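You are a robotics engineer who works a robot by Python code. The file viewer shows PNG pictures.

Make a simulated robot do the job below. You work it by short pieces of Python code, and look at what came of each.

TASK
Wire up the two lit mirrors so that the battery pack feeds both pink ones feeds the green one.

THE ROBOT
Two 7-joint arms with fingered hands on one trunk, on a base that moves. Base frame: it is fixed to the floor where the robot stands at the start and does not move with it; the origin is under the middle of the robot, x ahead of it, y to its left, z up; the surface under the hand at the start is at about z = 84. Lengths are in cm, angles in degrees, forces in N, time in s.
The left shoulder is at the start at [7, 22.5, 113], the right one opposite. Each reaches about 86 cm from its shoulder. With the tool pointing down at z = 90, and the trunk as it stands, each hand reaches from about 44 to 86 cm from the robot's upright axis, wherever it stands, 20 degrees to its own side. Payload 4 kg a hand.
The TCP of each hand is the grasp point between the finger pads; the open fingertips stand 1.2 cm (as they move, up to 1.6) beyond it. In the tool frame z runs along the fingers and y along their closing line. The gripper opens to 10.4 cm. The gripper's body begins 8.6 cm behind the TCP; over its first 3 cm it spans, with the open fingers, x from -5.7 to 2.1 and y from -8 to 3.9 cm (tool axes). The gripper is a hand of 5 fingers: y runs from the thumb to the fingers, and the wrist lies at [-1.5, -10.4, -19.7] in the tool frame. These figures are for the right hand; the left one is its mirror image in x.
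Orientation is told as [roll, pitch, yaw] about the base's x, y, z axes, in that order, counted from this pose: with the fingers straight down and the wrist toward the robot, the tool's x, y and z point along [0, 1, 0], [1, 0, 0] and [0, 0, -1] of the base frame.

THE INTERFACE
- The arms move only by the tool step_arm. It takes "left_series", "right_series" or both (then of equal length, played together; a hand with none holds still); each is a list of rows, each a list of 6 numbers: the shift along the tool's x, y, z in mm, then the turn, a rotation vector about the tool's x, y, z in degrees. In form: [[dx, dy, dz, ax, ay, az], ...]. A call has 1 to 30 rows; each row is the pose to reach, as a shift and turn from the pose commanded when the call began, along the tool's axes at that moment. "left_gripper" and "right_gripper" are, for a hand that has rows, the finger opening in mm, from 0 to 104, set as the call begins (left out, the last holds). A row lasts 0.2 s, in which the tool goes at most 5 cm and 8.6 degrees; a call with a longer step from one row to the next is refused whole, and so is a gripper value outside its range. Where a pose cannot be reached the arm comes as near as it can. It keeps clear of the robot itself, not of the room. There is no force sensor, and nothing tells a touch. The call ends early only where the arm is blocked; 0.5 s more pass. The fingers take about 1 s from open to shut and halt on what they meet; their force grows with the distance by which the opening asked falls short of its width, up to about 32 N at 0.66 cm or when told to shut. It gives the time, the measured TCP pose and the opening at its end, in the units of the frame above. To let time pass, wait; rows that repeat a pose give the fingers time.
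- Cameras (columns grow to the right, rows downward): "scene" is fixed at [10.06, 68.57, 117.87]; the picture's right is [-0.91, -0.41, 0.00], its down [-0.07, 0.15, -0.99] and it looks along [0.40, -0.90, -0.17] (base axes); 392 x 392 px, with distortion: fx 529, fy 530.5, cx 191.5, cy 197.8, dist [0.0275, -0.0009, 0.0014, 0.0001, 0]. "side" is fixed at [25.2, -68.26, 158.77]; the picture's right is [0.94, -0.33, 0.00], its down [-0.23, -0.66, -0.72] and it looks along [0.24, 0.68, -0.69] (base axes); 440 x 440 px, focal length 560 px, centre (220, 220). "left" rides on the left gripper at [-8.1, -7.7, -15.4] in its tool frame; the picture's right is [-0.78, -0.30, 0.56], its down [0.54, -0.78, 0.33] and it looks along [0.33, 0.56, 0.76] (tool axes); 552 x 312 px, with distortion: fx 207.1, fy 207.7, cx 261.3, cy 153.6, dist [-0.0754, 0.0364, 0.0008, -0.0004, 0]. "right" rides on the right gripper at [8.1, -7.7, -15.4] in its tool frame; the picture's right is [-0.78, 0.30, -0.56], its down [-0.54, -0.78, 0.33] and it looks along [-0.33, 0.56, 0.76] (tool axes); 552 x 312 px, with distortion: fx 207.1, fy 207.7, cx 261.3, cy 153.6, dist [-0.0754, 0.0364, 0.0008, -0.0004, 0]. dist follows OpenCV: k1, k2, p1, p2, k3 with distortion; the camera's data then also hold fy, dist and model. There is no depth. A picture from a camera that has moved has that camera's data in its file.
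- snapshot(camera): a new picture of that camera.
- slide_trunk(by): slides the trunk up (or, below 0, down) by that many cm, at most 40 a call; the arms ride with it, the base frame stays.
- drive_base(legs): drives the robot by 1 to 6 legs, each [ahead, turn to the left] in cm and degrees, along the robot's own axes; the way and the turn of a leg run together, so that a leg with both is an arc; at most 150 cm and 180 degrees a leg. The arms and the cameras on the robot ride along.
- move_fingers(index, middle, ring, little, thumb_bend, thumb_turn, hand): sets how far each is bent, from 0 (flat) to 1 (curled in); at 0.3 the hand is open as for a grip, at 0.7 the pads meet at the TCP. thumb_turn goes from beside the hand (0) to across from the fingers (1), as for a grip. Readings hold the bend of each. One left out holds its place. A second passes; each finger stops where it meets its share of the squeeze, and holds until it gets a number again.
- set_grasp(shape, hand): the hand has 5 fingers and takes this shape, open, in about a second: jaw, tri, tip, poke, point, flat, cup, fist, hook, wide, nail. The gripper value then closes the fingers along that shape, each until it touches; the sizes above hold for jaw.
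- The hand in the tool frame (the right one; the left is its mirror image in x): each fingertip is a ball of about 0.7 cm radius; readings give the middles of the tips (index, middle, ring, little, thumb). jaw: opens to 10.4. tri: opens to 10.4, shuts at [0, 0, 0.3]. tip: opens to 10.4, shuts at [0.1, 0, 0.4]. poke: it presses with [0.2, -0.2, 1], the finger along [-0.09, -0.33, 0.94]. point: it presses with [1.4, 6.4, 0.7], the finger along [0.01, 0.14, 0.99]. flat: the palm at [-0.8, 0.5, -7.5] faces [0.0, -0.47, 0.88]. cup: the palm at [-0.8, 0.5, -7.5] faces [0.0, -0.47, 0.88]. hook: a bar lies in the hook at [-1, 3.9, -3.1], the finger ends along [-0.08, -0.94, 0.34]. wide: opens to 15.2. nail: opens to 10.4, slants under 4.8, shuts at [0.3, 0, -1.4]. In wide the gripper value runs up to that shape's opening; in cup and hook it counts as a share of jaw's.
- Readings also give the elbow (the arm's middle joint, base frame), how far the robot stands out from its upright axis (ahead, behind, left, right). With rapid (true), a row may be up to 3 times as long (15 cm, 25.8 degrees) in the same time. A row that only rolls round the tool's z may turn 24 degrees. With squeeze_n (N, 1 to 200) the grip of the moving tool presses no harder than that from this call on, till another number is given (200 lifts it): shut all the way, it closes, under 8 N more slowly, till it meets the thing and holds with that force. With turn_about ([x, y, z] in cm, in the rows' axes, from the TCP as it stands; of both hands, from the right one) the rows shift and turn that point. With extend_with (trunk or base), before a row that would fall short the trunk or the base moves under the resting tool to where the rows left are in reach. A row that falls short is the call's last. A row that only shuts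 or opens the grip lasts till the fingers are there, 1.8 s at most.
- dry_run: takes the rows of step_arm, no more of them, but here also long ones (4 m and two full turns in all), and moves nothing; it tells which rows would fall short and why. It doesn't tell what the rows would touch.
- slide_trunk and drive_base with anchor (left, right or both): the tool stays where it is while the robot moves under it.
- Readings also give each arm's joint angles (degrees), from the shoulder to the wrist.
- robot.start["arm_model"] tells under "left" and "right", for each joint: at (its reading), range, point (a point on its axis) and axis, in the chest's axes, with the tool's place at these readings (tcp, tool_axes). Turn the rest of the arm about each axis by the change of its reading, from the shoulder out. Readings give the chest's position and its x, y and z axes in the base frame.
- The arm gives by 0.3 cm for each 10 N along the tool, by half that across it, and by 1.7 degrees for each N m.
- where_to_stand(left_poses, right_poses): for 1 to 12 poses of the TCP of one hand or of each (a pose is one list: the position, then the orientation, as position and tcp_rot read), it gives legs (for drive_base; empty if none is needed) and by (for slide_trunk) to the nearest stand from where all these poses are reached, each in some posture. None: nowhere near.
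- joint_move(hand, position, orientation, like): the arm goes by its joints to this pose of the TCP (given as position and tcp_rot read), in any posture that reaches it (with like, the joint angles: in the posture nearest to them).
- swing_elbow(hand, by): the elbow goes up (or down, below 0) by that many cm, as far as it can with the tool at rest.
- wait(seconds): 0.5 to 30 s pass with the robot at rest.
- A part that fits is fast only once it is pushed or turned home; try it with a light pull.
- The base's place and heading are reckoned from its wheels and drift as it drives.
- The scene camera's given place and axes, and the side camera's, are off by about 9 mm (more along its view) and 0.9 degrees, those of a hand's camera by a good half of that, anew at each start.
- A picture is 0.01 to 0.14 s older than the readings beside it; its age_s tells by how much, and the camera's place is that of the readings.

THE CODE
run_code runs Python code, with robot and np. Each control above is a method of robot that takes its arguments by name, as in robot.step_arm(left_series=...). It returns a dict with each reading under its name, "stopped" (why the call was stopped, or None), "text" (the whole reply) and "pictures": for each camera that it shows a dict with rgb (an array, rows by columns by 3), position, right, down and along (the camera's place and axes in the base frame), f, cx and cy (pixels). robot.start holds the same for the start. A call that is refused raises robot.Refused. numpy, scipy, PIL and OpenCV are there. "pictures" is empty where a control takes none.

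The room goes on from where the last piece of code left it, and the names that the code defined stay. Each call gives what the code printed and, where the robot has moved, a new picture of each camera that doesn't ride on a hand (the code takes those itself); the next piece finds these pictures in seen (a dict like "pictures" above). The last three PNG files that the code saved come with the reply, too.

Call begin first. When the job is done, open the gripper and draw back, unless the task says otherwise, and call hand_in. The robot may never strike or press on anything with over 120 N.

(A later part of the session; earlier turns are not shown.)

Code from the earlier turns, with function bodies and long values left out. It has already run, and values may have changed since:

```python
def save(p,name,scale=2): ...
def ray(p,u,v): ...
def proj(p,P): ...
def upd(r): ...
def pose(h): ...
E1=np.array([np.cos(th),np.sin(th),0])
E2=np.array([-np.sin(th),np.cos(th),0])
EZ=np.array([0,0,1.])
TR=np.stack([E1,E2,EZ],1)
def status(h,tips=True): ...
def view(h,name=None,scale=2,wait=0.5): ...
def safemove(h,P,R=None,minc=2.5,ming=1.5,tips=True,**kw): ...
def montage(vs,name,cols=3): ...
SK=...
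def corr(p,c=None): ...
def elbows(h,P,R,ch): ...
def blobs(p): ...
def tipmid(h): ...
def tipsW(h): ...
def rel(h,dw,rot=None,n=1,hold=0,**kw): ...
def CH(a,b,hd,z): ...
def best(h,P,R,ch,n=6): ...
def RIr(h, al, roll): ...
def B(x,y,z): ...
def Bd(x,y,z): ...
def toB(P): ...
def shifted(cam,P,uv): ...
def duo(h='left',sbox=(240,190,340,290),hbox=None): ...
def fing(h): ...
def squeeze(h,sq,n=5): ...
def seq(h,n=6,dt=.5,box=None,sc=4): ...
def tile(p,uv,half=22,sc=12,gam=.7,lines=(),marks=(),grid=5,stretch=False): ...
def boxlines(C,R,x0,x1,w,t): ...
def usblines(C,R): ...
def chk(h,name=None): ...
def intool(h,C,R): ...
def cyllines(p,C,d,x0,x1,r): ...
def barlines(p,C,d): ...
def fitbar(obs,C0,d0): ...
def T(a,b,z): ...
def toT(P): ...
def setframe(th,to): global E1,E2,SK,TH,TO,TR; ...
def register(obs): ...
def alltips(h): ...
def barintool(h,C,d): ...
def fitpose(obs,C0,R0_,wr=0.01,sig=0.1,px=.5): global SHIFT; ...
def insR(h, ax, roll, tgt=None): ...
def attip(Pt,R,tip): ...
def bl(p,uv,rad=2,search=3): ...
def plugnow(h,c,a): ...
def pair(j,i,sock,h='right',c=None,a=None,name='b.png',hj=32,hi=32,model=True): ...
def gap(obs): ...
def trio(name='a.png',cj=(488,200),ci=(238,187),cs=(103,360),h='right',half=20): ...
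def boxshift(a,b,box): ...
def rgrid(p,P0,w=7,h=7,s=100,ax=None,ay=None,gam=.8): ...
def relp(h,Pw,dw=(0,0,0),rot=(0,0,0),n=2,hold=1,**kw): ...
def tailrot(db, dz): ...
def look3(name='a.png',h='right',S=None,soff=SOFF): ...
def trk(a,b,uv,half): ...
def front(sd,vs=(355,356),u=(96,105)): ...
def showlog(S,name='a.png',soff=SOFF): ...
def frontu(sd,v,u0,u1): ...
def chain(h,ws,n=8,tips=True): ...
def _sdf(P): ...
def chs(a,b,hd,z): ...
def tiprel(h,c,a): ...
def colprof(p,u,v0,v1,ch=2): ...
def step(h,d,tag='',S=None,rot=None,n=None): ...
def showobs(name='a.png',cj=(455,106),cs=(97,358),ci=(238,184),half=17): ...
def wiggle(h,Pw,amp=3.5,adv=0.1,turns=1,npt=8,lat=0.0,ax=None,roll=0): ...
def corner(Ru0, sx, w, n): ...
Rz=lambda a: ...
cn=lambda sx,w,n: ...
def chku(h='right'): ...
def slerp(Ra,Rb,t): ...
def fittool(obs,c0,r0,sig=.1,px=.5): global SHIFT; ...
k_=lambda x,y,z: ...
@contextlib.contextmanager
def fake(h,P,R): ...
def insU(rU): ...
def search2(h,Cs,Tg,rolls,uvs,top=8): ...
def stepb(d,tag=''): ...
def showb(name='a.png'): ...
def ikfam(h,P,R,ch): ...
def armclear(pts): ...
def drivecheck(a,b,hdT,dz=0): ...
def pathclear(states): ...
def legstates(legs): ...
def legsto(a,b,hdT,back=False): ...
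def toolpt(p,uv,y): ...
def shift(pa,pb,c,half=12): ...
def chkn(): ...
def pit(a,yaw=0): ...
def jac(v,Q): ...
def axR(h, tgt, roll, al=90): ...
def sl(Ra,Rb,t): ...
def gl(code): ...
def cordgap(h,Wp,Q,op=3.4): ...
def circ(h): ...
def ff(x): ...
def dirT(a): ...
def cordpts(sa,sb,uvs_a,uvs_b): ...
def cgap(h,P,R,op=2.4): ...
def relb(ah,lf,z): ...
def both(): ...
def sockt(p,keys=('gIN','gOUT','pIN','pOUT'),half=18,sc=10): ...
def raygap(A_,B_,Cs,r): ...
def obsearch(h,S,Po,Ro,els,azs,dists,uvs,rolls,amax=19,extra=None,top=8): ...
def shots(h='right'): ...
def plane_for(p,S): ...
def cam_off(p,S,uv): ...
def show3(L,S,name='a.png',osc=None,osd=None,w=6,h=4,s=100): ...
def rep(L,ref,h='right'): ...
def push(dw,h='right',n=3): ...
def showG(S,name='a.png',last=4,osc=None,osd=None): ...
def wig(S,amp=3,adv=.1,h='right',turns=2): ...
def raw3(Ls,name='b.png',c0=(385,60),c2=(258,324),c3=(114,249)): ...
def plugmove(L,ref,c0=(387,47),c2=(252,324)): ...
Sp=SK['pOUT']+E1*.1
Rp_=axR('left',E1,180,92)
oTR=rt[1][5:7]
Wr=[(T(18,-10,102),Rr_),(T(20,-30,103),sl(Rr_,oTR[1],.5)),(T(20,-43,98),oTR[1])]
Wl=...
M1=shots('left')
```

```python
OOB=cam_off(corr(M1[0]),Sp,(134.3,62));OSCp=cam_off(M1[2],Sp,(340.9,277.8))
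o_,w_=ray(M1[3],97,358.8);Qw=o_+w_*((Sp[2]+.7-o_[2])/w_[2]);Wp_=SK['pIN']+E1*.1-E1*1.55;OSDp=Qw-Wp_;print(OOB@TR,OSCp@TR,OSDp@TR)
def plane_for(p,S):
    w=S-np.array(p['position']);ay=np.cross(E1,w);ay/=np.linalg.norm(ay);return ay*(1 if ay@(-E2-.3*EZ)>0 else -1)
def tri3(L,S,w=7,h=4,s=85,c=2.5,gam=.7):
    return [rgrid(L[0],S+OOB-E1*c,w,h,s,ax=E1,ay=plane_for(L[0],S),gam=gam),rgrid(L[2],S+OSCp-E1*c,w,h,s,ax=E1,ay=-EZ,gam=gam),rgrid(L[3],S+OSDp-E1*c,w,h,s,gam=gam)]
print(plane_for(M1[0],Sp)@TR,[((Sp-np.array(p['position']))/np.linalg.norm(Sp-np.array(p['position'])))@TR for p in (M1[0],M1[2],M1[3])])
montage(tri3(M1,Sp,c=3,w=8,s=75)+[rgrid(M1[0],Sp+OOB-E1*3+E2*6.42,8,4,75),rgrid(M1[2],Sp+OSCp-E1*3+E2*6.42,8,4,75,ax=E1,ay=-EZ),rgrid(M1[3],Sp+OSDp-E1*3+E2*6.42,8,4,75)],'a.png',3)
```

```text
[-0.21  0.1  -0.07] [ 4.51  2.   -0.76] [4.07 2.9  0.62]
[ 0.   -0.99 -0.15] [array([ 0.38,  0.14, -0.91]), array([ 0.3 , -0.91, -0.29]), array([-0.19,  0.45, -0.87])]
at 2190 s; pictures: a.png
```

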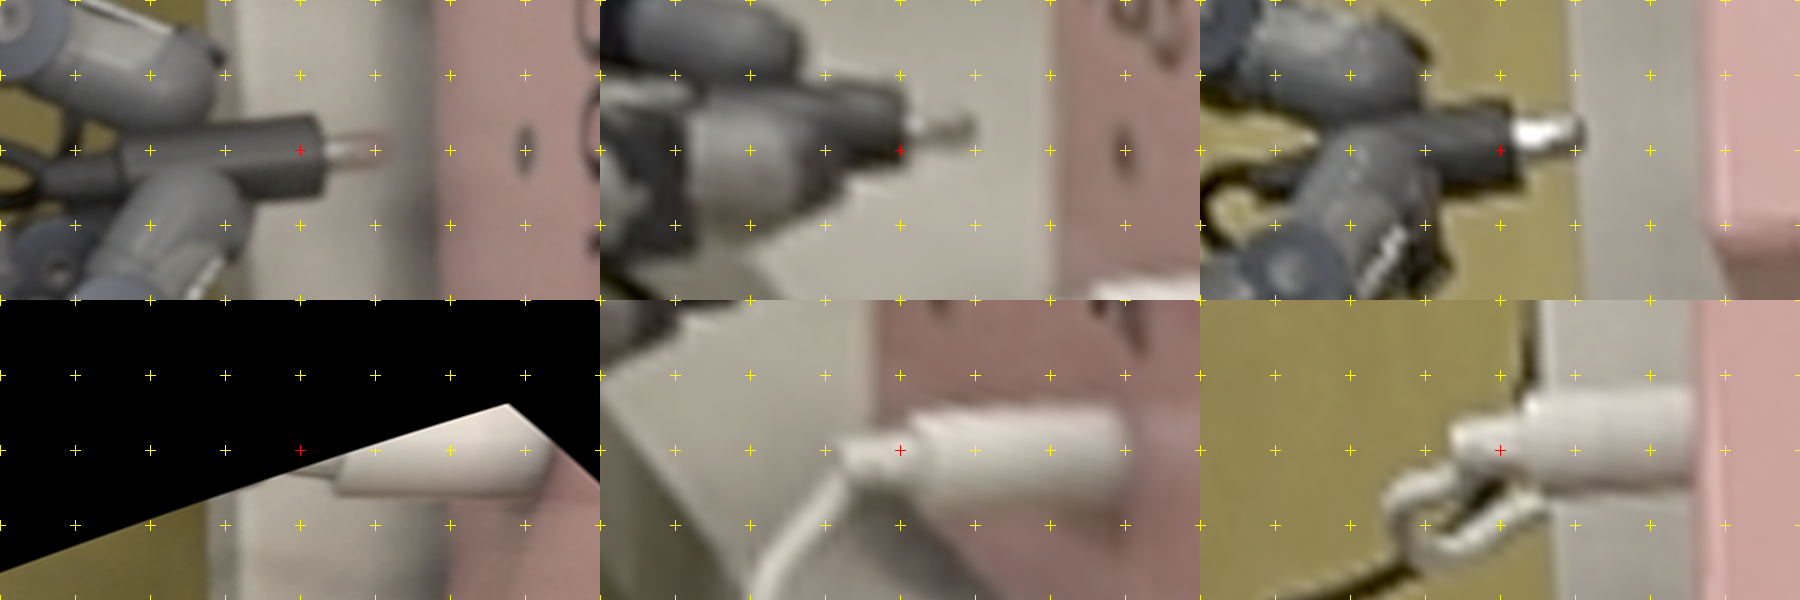

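```python
tipw=Sp+OOB+TR@np.array([-2.0,-.02,.27]);P_,R_=pose('left');print(R_.T@(tipw-P_))
relp('left',tipw,dw=TR@np.array([1.3,.02,-.27]),rot=tailrot(4,3.8),n=5)
M2=shots('left');status('left');fing('left')
montage(tri3(M2,Sp,w=6,s=100,c=2),'a.png',3)
```

```text
[ 0.21 -0.11  3.19]
left P [ 14.58 -28.4   88.24] T [ 24.32 -22.28  88.32] rpy [84.1, 0.0, -107.3] op 0.01 q [59.5, 12.1, -92.4, 92.5, -31.2, -40.9, 8.8] elb [0.06, 18.05, 96.17] [(2.7, 'pbox', 'ttip'), (3.5, 'table', 'ttip'), (7.7, 'pstem', 'ttip')]
op 0.01 [-1.0, 0.52, 0.45] [0.9, 0.87, 0.49] [-0.02, -1.12, 0.3] [0.69, 0.68, 0.99, 1.0, 0.69, 1.0]
at 2192 s; pictures: scene, side, a.png
```

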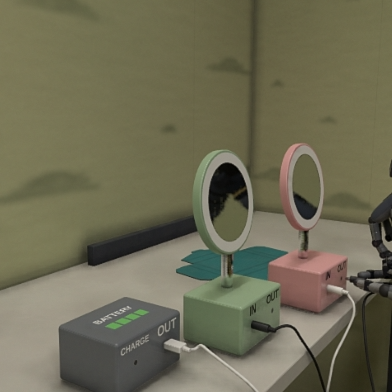

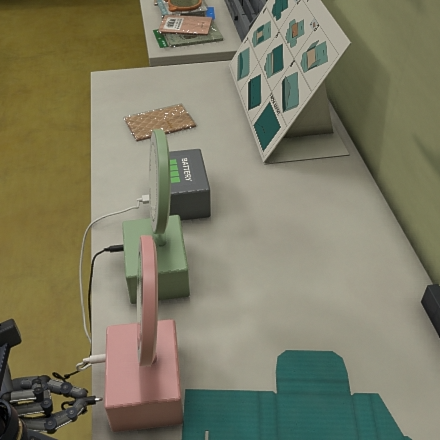

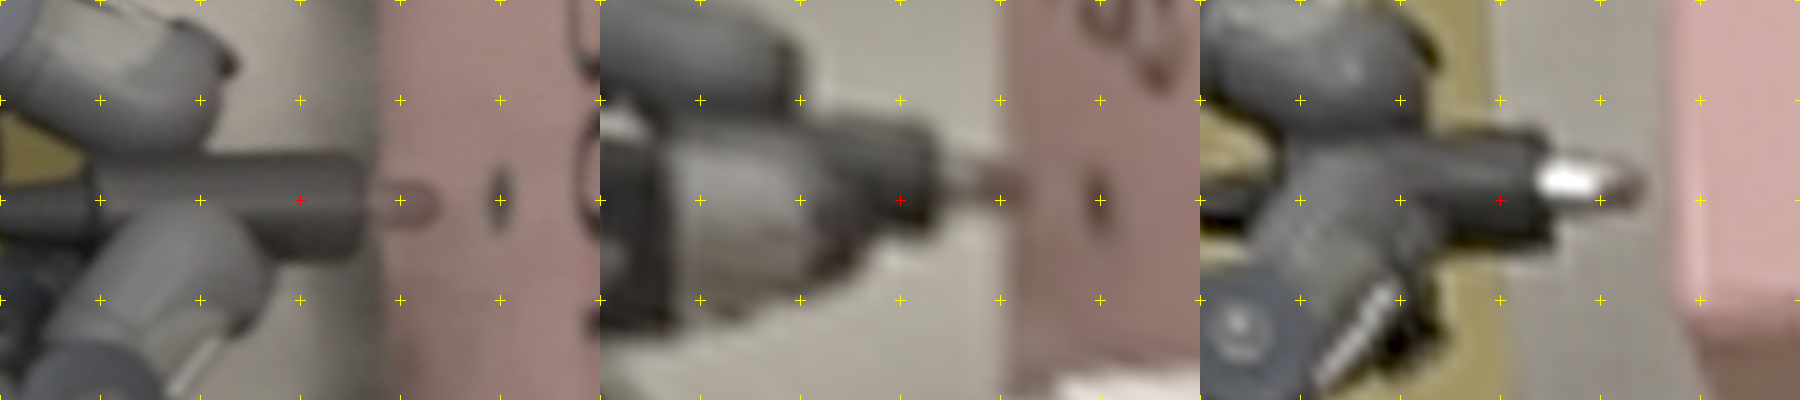

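```python
SC1=M2[2];GB=(268,250,322,312);LG=[M2]
def showP(name='a.png',last=4):
    Ls=LG[-last:];ims=[tri3(L,Sp,w=5,h=3,s=90,c=1.5) for L in Ls]
    montage([im[k] for k in range(3) for im in ims],name,len(Ls))
push(TR@np.array([.5,.07,-.15]),'left')
showP(last=2)
```

```text
tcp [ 24.73 -22.14  88.19] box [0.02 0.02] tips [-1.    0.52  0.45  0.9   0.87  0.49 -0.02 -1.12  0.3 ]
at 2194 s; pictures: scene, side, a.png
```

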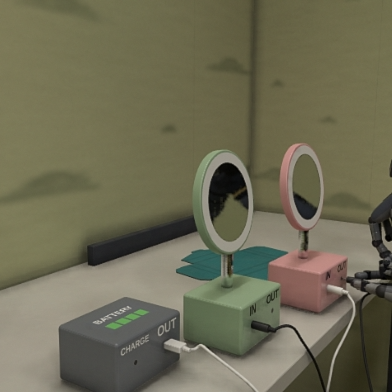

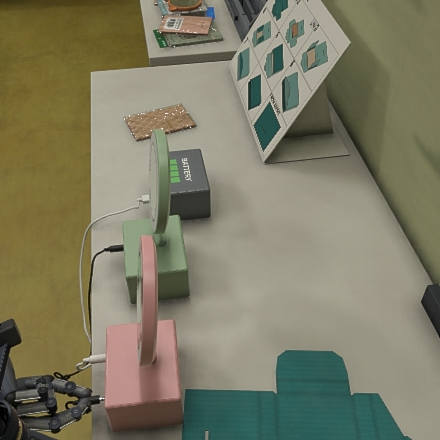

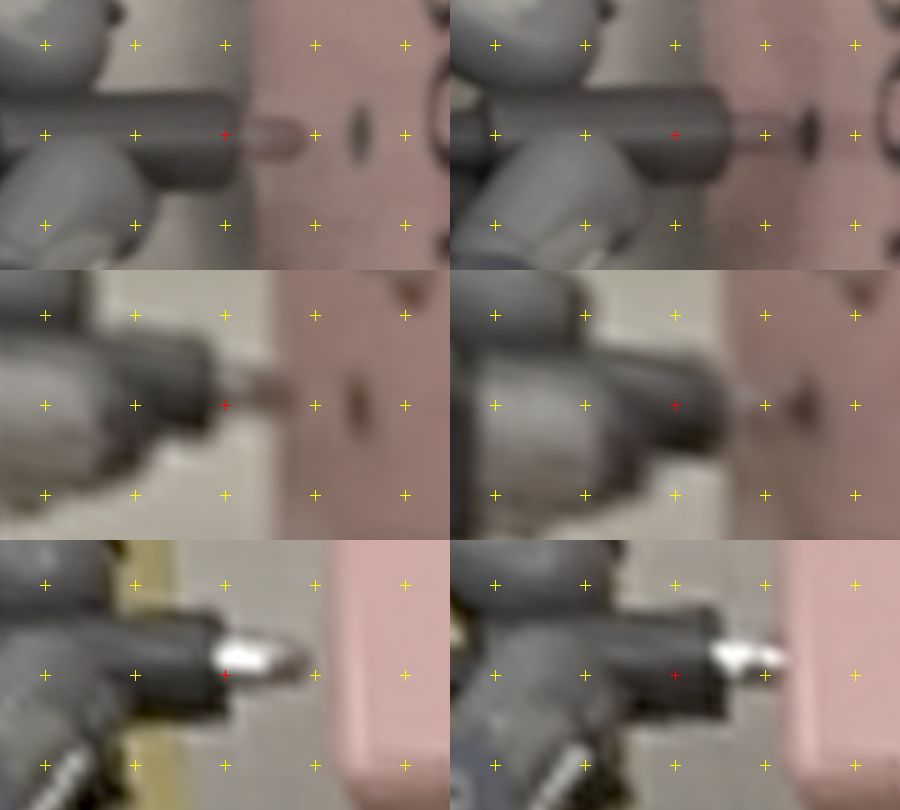

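```python
push(E1*.3,'left');push(E1*.25,'left')
Sp2=Sp+OOB
wig(Sp2+E1*1.5,2.6,.1,'left');circ('left')
showP(last=4)
```

```text
tcp [ 24.91 -22.26  87.93] box [0.02 0.02] tips [-1.    0.52  0.45  0.84  0.77  0.38 -0.02 -1.12  0.3 ]
tcp [ 25.08 -22.26  88.14] box [0.03 0.02] tips [-1.    0.52  0.45  0.84  0.77  0.38 -0.06 -1.02  0.32]
tcp [ 25.36 -22.25  87.98] box [0.01 0.01] tips [-0.91  0.59  0.49  0.88  0.86  0.39 -0.06 -1.02  0.32]
circ [0.08 0.08] 1.11
at 2202 s; pictures: scene, side, a.png
```

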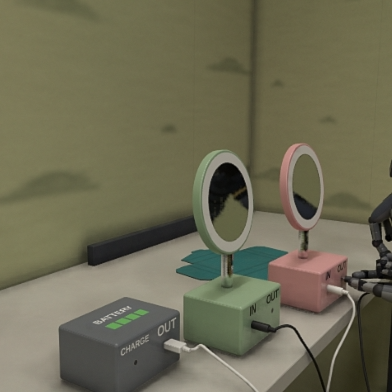

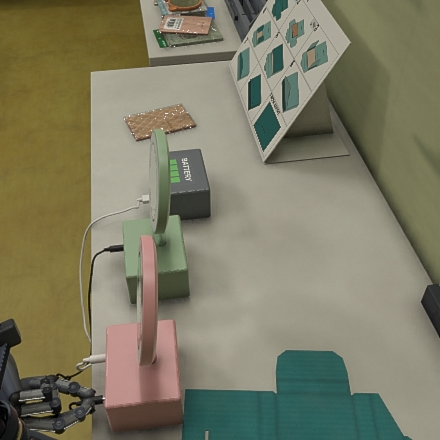

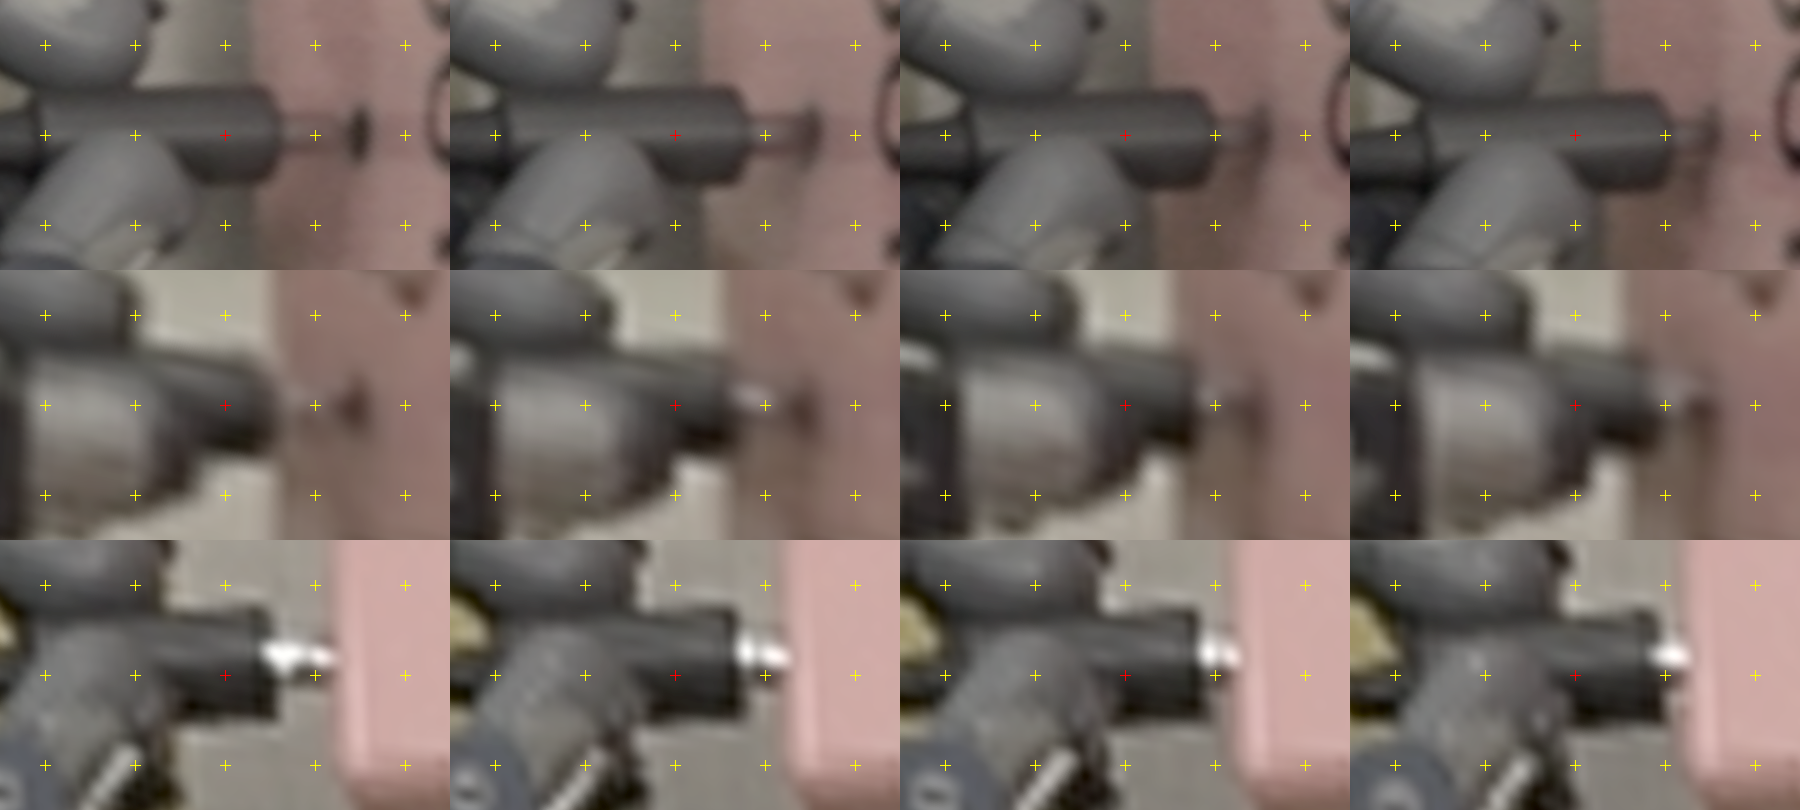

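```python
rel('left',E2*.04,n=1);squeeze('left',5.5,n=3)
for k in range(3):
    wig(Sp2+E1*1.8,2.6,.17,'left');circ('left')
showP(last=4)
```

```text
tcp [ 25.57 -22.08  88.19] box [0.05 0.  ] tips [-0.9   0.45  0.42  0.92  0.96  0.35 -0.04 -0.96  0.36]
circ [0.17 0.14] 1.12
tcp [ 25.53 -22.14  87.97] box [0.03 0.01] tips [-0.84  0.42  0.37  0.92  0.96  0.35 -0.01 -0.88  0.23]
circ [0.2  0.17] 1.07
tcp [ 25.61 -22.06  88.03] box [0.02 0.01] tips [-0.84  0.42  0.37  0.92  0.96  0.35 -0.01 -0.88  0.23]
circ [0.2  0.17] 1.07
at 2220 s; pictures: scene, side, a.png
```

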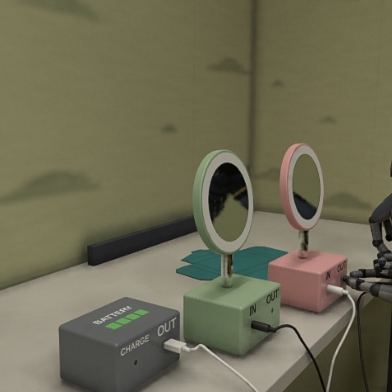

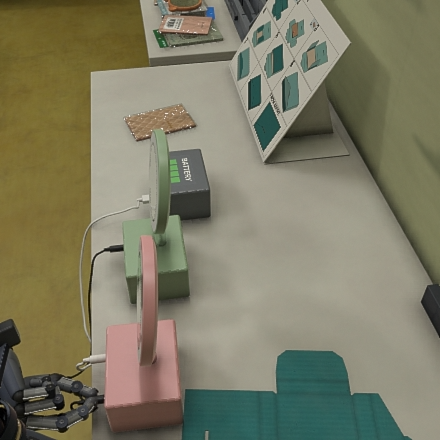

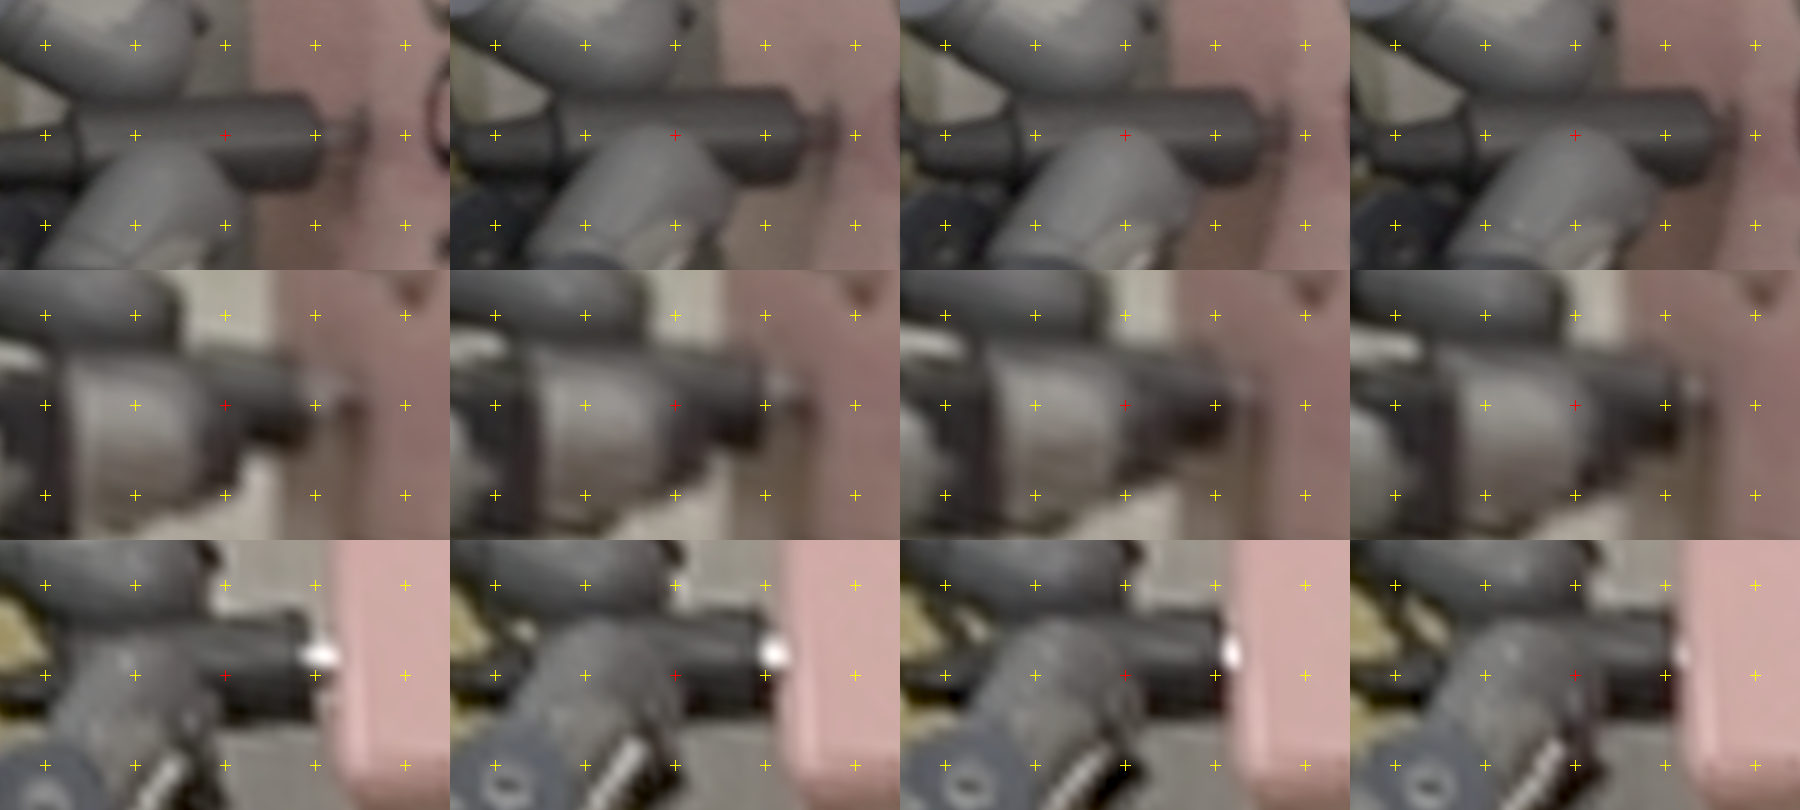

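```python
wig(Sp2+E1*2.5,3.2,.02,'left');circ('left')
wig(Sp2+E1*2.5,3.2,.05,'left');circ('left')
showP(last=3)
```

```text
tcp [ 25.72 -22.14  88.07] box [-0.01 -0.03] tips [-0.87  0.54  0.36  0.92  0.96  0.35  0.02 -0.88  0.27]
circ [0.16 0.19] 1.08
tcp [ 25.76 -22.14  88.01] box [ 0.   -0.04] tips [-0.87  0.54  0.36  0.92  0.96  0.35  0.   -0.92  0.26]
circ [0.16 0.17] 1.1
at 2230 s; pictures: scene, side, a.png
```

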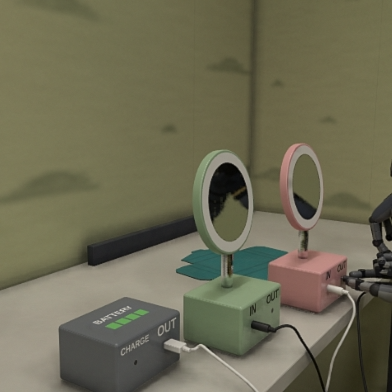

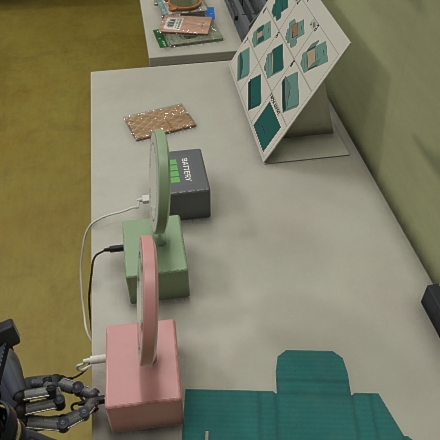

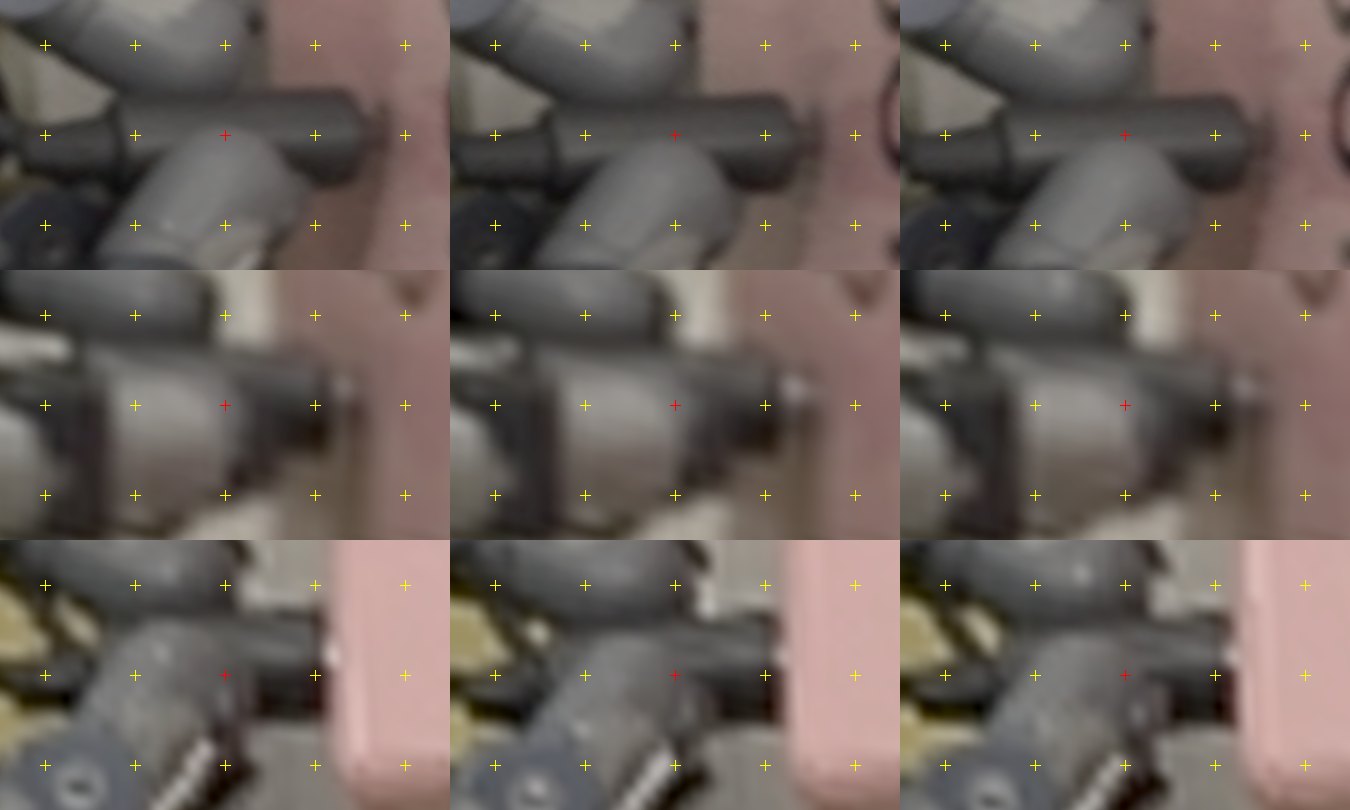

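```python
push(-EZ*.18+E2*.05,'left',n=2)
wig(Sp2+E1*2.5,2.8,.1,'left');circ('left')
wig(Sp2+E1*2.5,2.8,.1,'left');circ('left')
showP(last=4)
```

```text
tcp [ 25.8  -22.11  88.03] box [-0.01 -0.03] tips [-0.87  0.54  0.36  0.92  0.96  0.35 -0.05 -0.96  0.27]
tcp [ 25.86 -22.05  87.88] box [-0.02 -0.04] tips [-0.87  0.54  0.36  0.92  0.96  0.35 -0.06 -0.95  0.33]
circ [0.17 0.14] 1.11
tcp [ 25.95 -22.08  87.98] box [-0.03 -0.04] tips [-0.87  0.54  0.36  0.89  1.    0.45 -0.07 -1.02  0.32]
circ [0.19 0.1 ] 1.15
at 2242 s; pictures: scene, side, a.png
```

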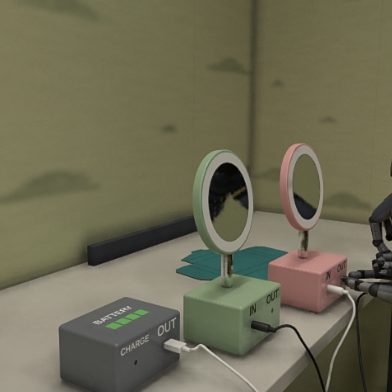

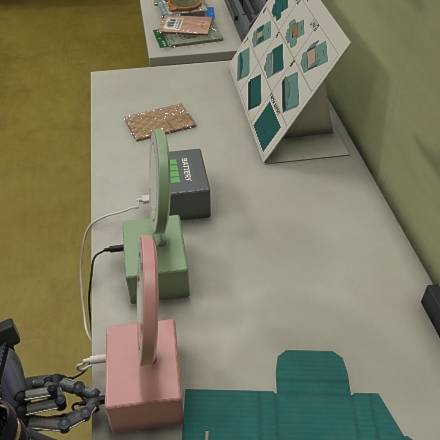

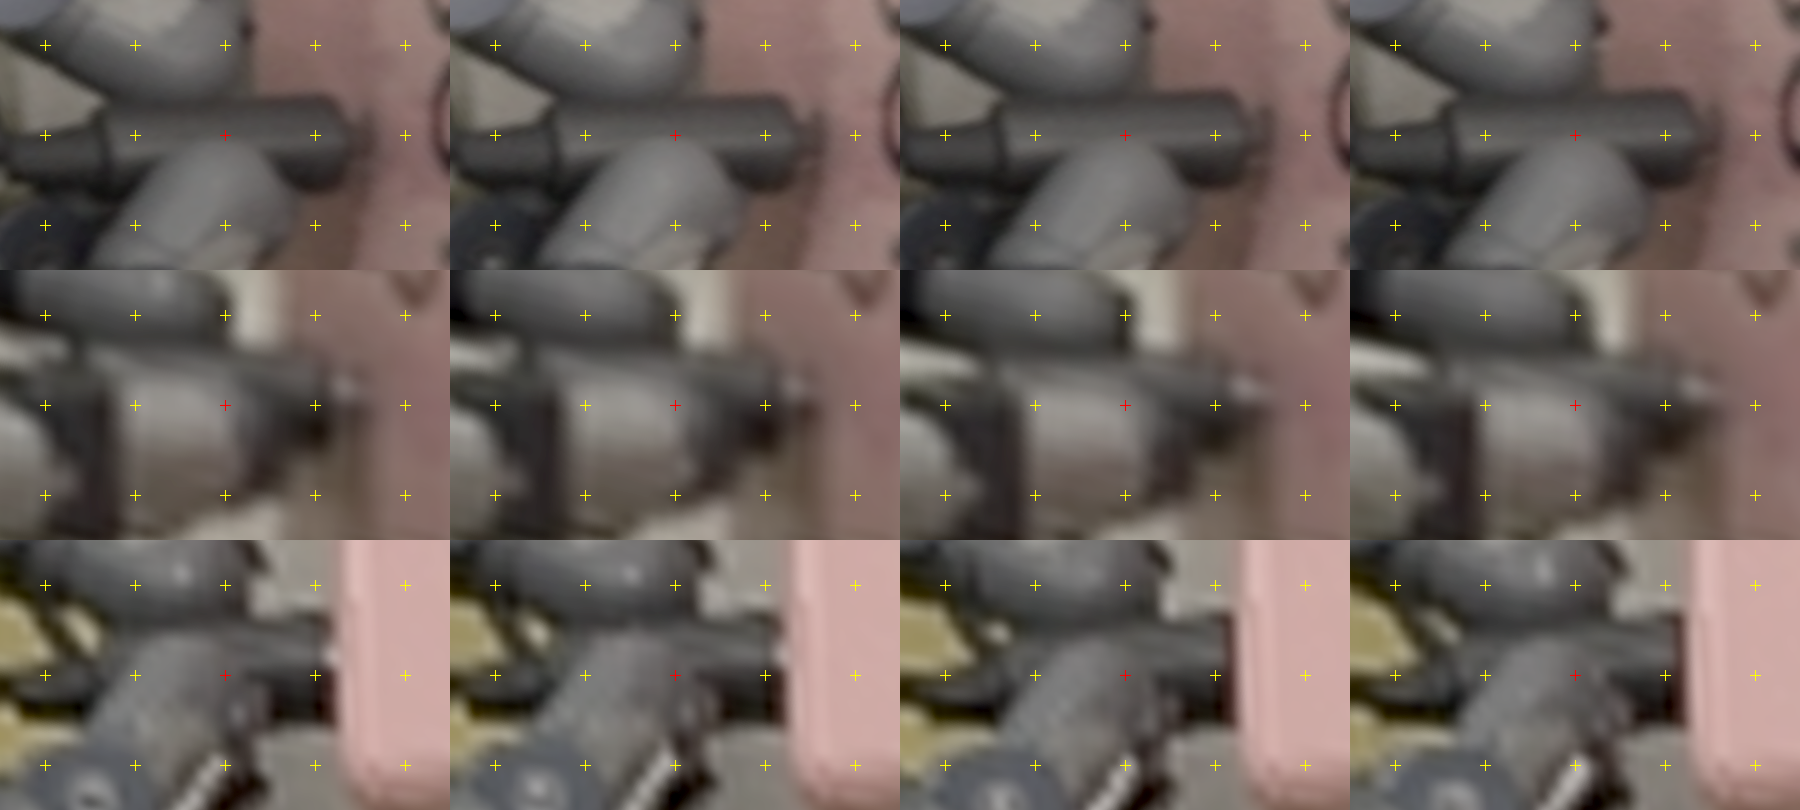

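```python
squeeze('left',7,n=4);circ('left')
wig(Sp2+E1*2.5,2.8,.12,'left');circ('left')
wig(Sp2+E1*2.5,2.8,.08,'left');circ('left')
showP(last=3)
def rawP(Ls,name='b.png'):
    montage([tile(L[0],(130,74),half=25,sc=9,stretch=True) for L in Ls]+[tile(L[2],(344,279),half=9,sc=25,stretch=True) for L in Ls],name,len(Ls))
rawP([M2]+LG[-3:])
```

```text
circ [0.1  0.08] 1.07
tcp [ 26.14 -22.28  87.94] box [-0.01 -0.06] tips [-0.87  0.54  0.36  0.83  0.87  0.41 -0.01 -0.9   0.14]
circ [0.09 0.14] 1.04
tcp [ 26.22 -22.2   87.94] box [-0.06 -0.04] tips [-0.93  0.33  0.45  0.82  1.03  0.34 -0.04 -0.92  0.34]
circ [0.15 0.16] 1.1
at 2253 s; pictures: scene, side, a.png, b.png
```

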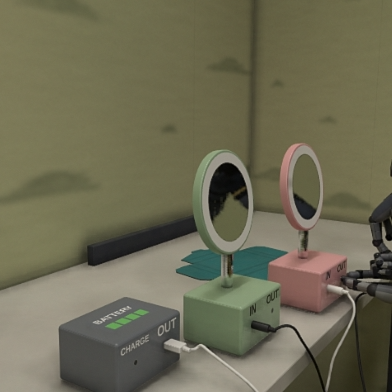

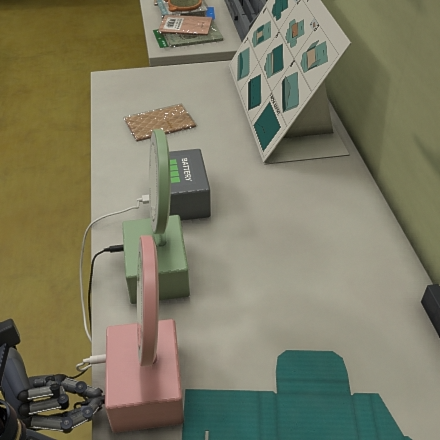

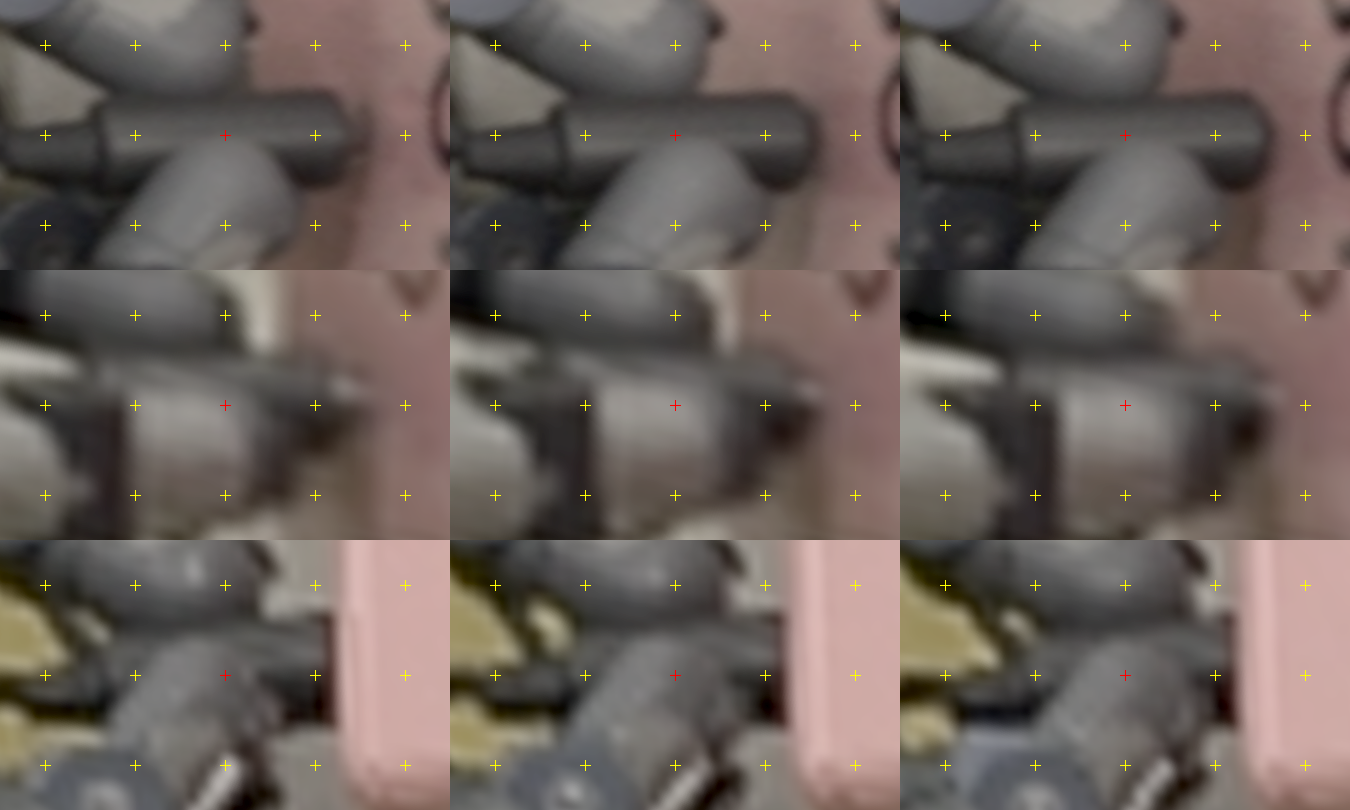

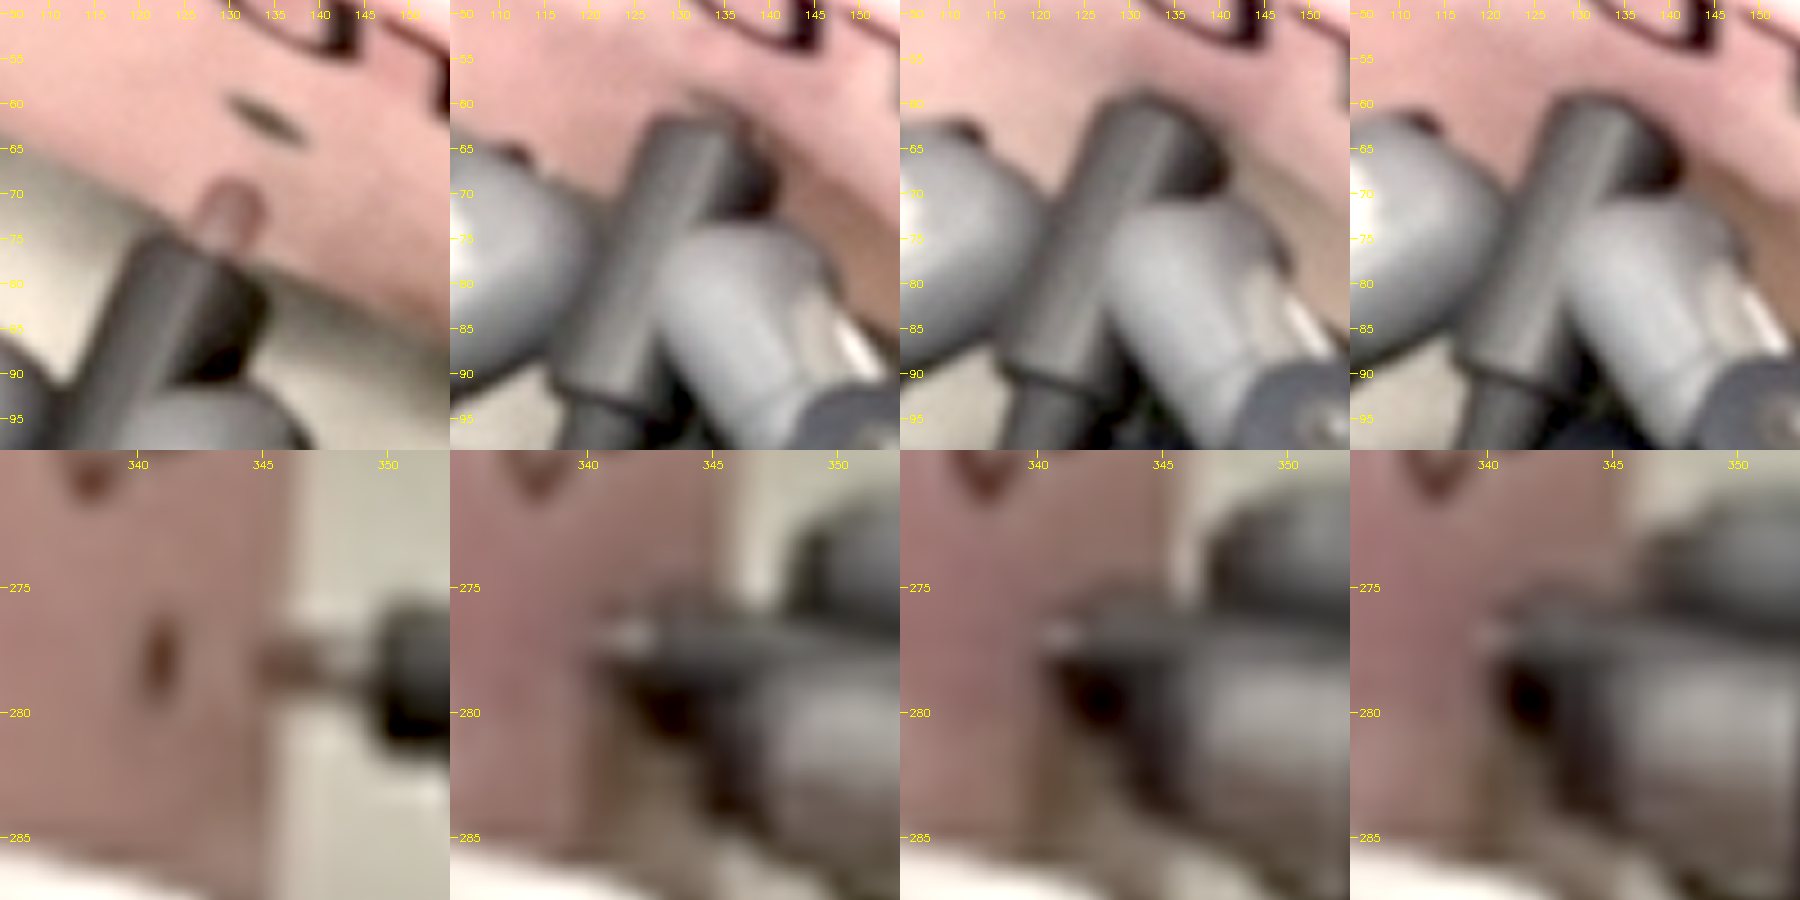

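```python
def pm(L,ref): 
    a=trk(ref[0],L[0],(132,62),(7,5));b=trk(ref[0],L[0],(125,42),12);print('plug vs box',a-b,'box',b)
ref=LG[-1]
for k in range(3):
    wig(Sp2+E1*2.5,2.8,.1 if k<2 else .06,'left');circ('left');pm(LG[-1],ref)
showP(last=4);rawP([M2]+LG[-3:])
```

```text
tcp [ 26.36 -22.2   87.94] box [-0.05 -0.05] tips [-0.76  0.4   0.43  0.82  1.03  0.34  0.04 -0.96  0.27]
circ [0.28 0.09] 1.08
plug vs box [ 0.44 -0.74] box [0.88 0.72]
tcp [ 26.4  -22.16  87.91] box [-0.04 -0.04] tips [-0.9   0.26  0.39  0.82  1.03  0.34 -0.01 -0.97  0.36]
circ [0.2  0.12] 1.11
plug vs box [ 0.04 -1.08] box [0.86 0.51]
tcp [ 26.51 -22.06  87.97] box [-0.05 -0.04] tips [-0.91  0.49  0.37  0.87  0.92  0.46 -0.12 -0.97  0.28]
circ [0.12 0.11] 1.1
plug vs box [-0.11 -1.26] box [0.87 0.35]
at 2269 s; pictures: scene, side, a.png, b.png
```

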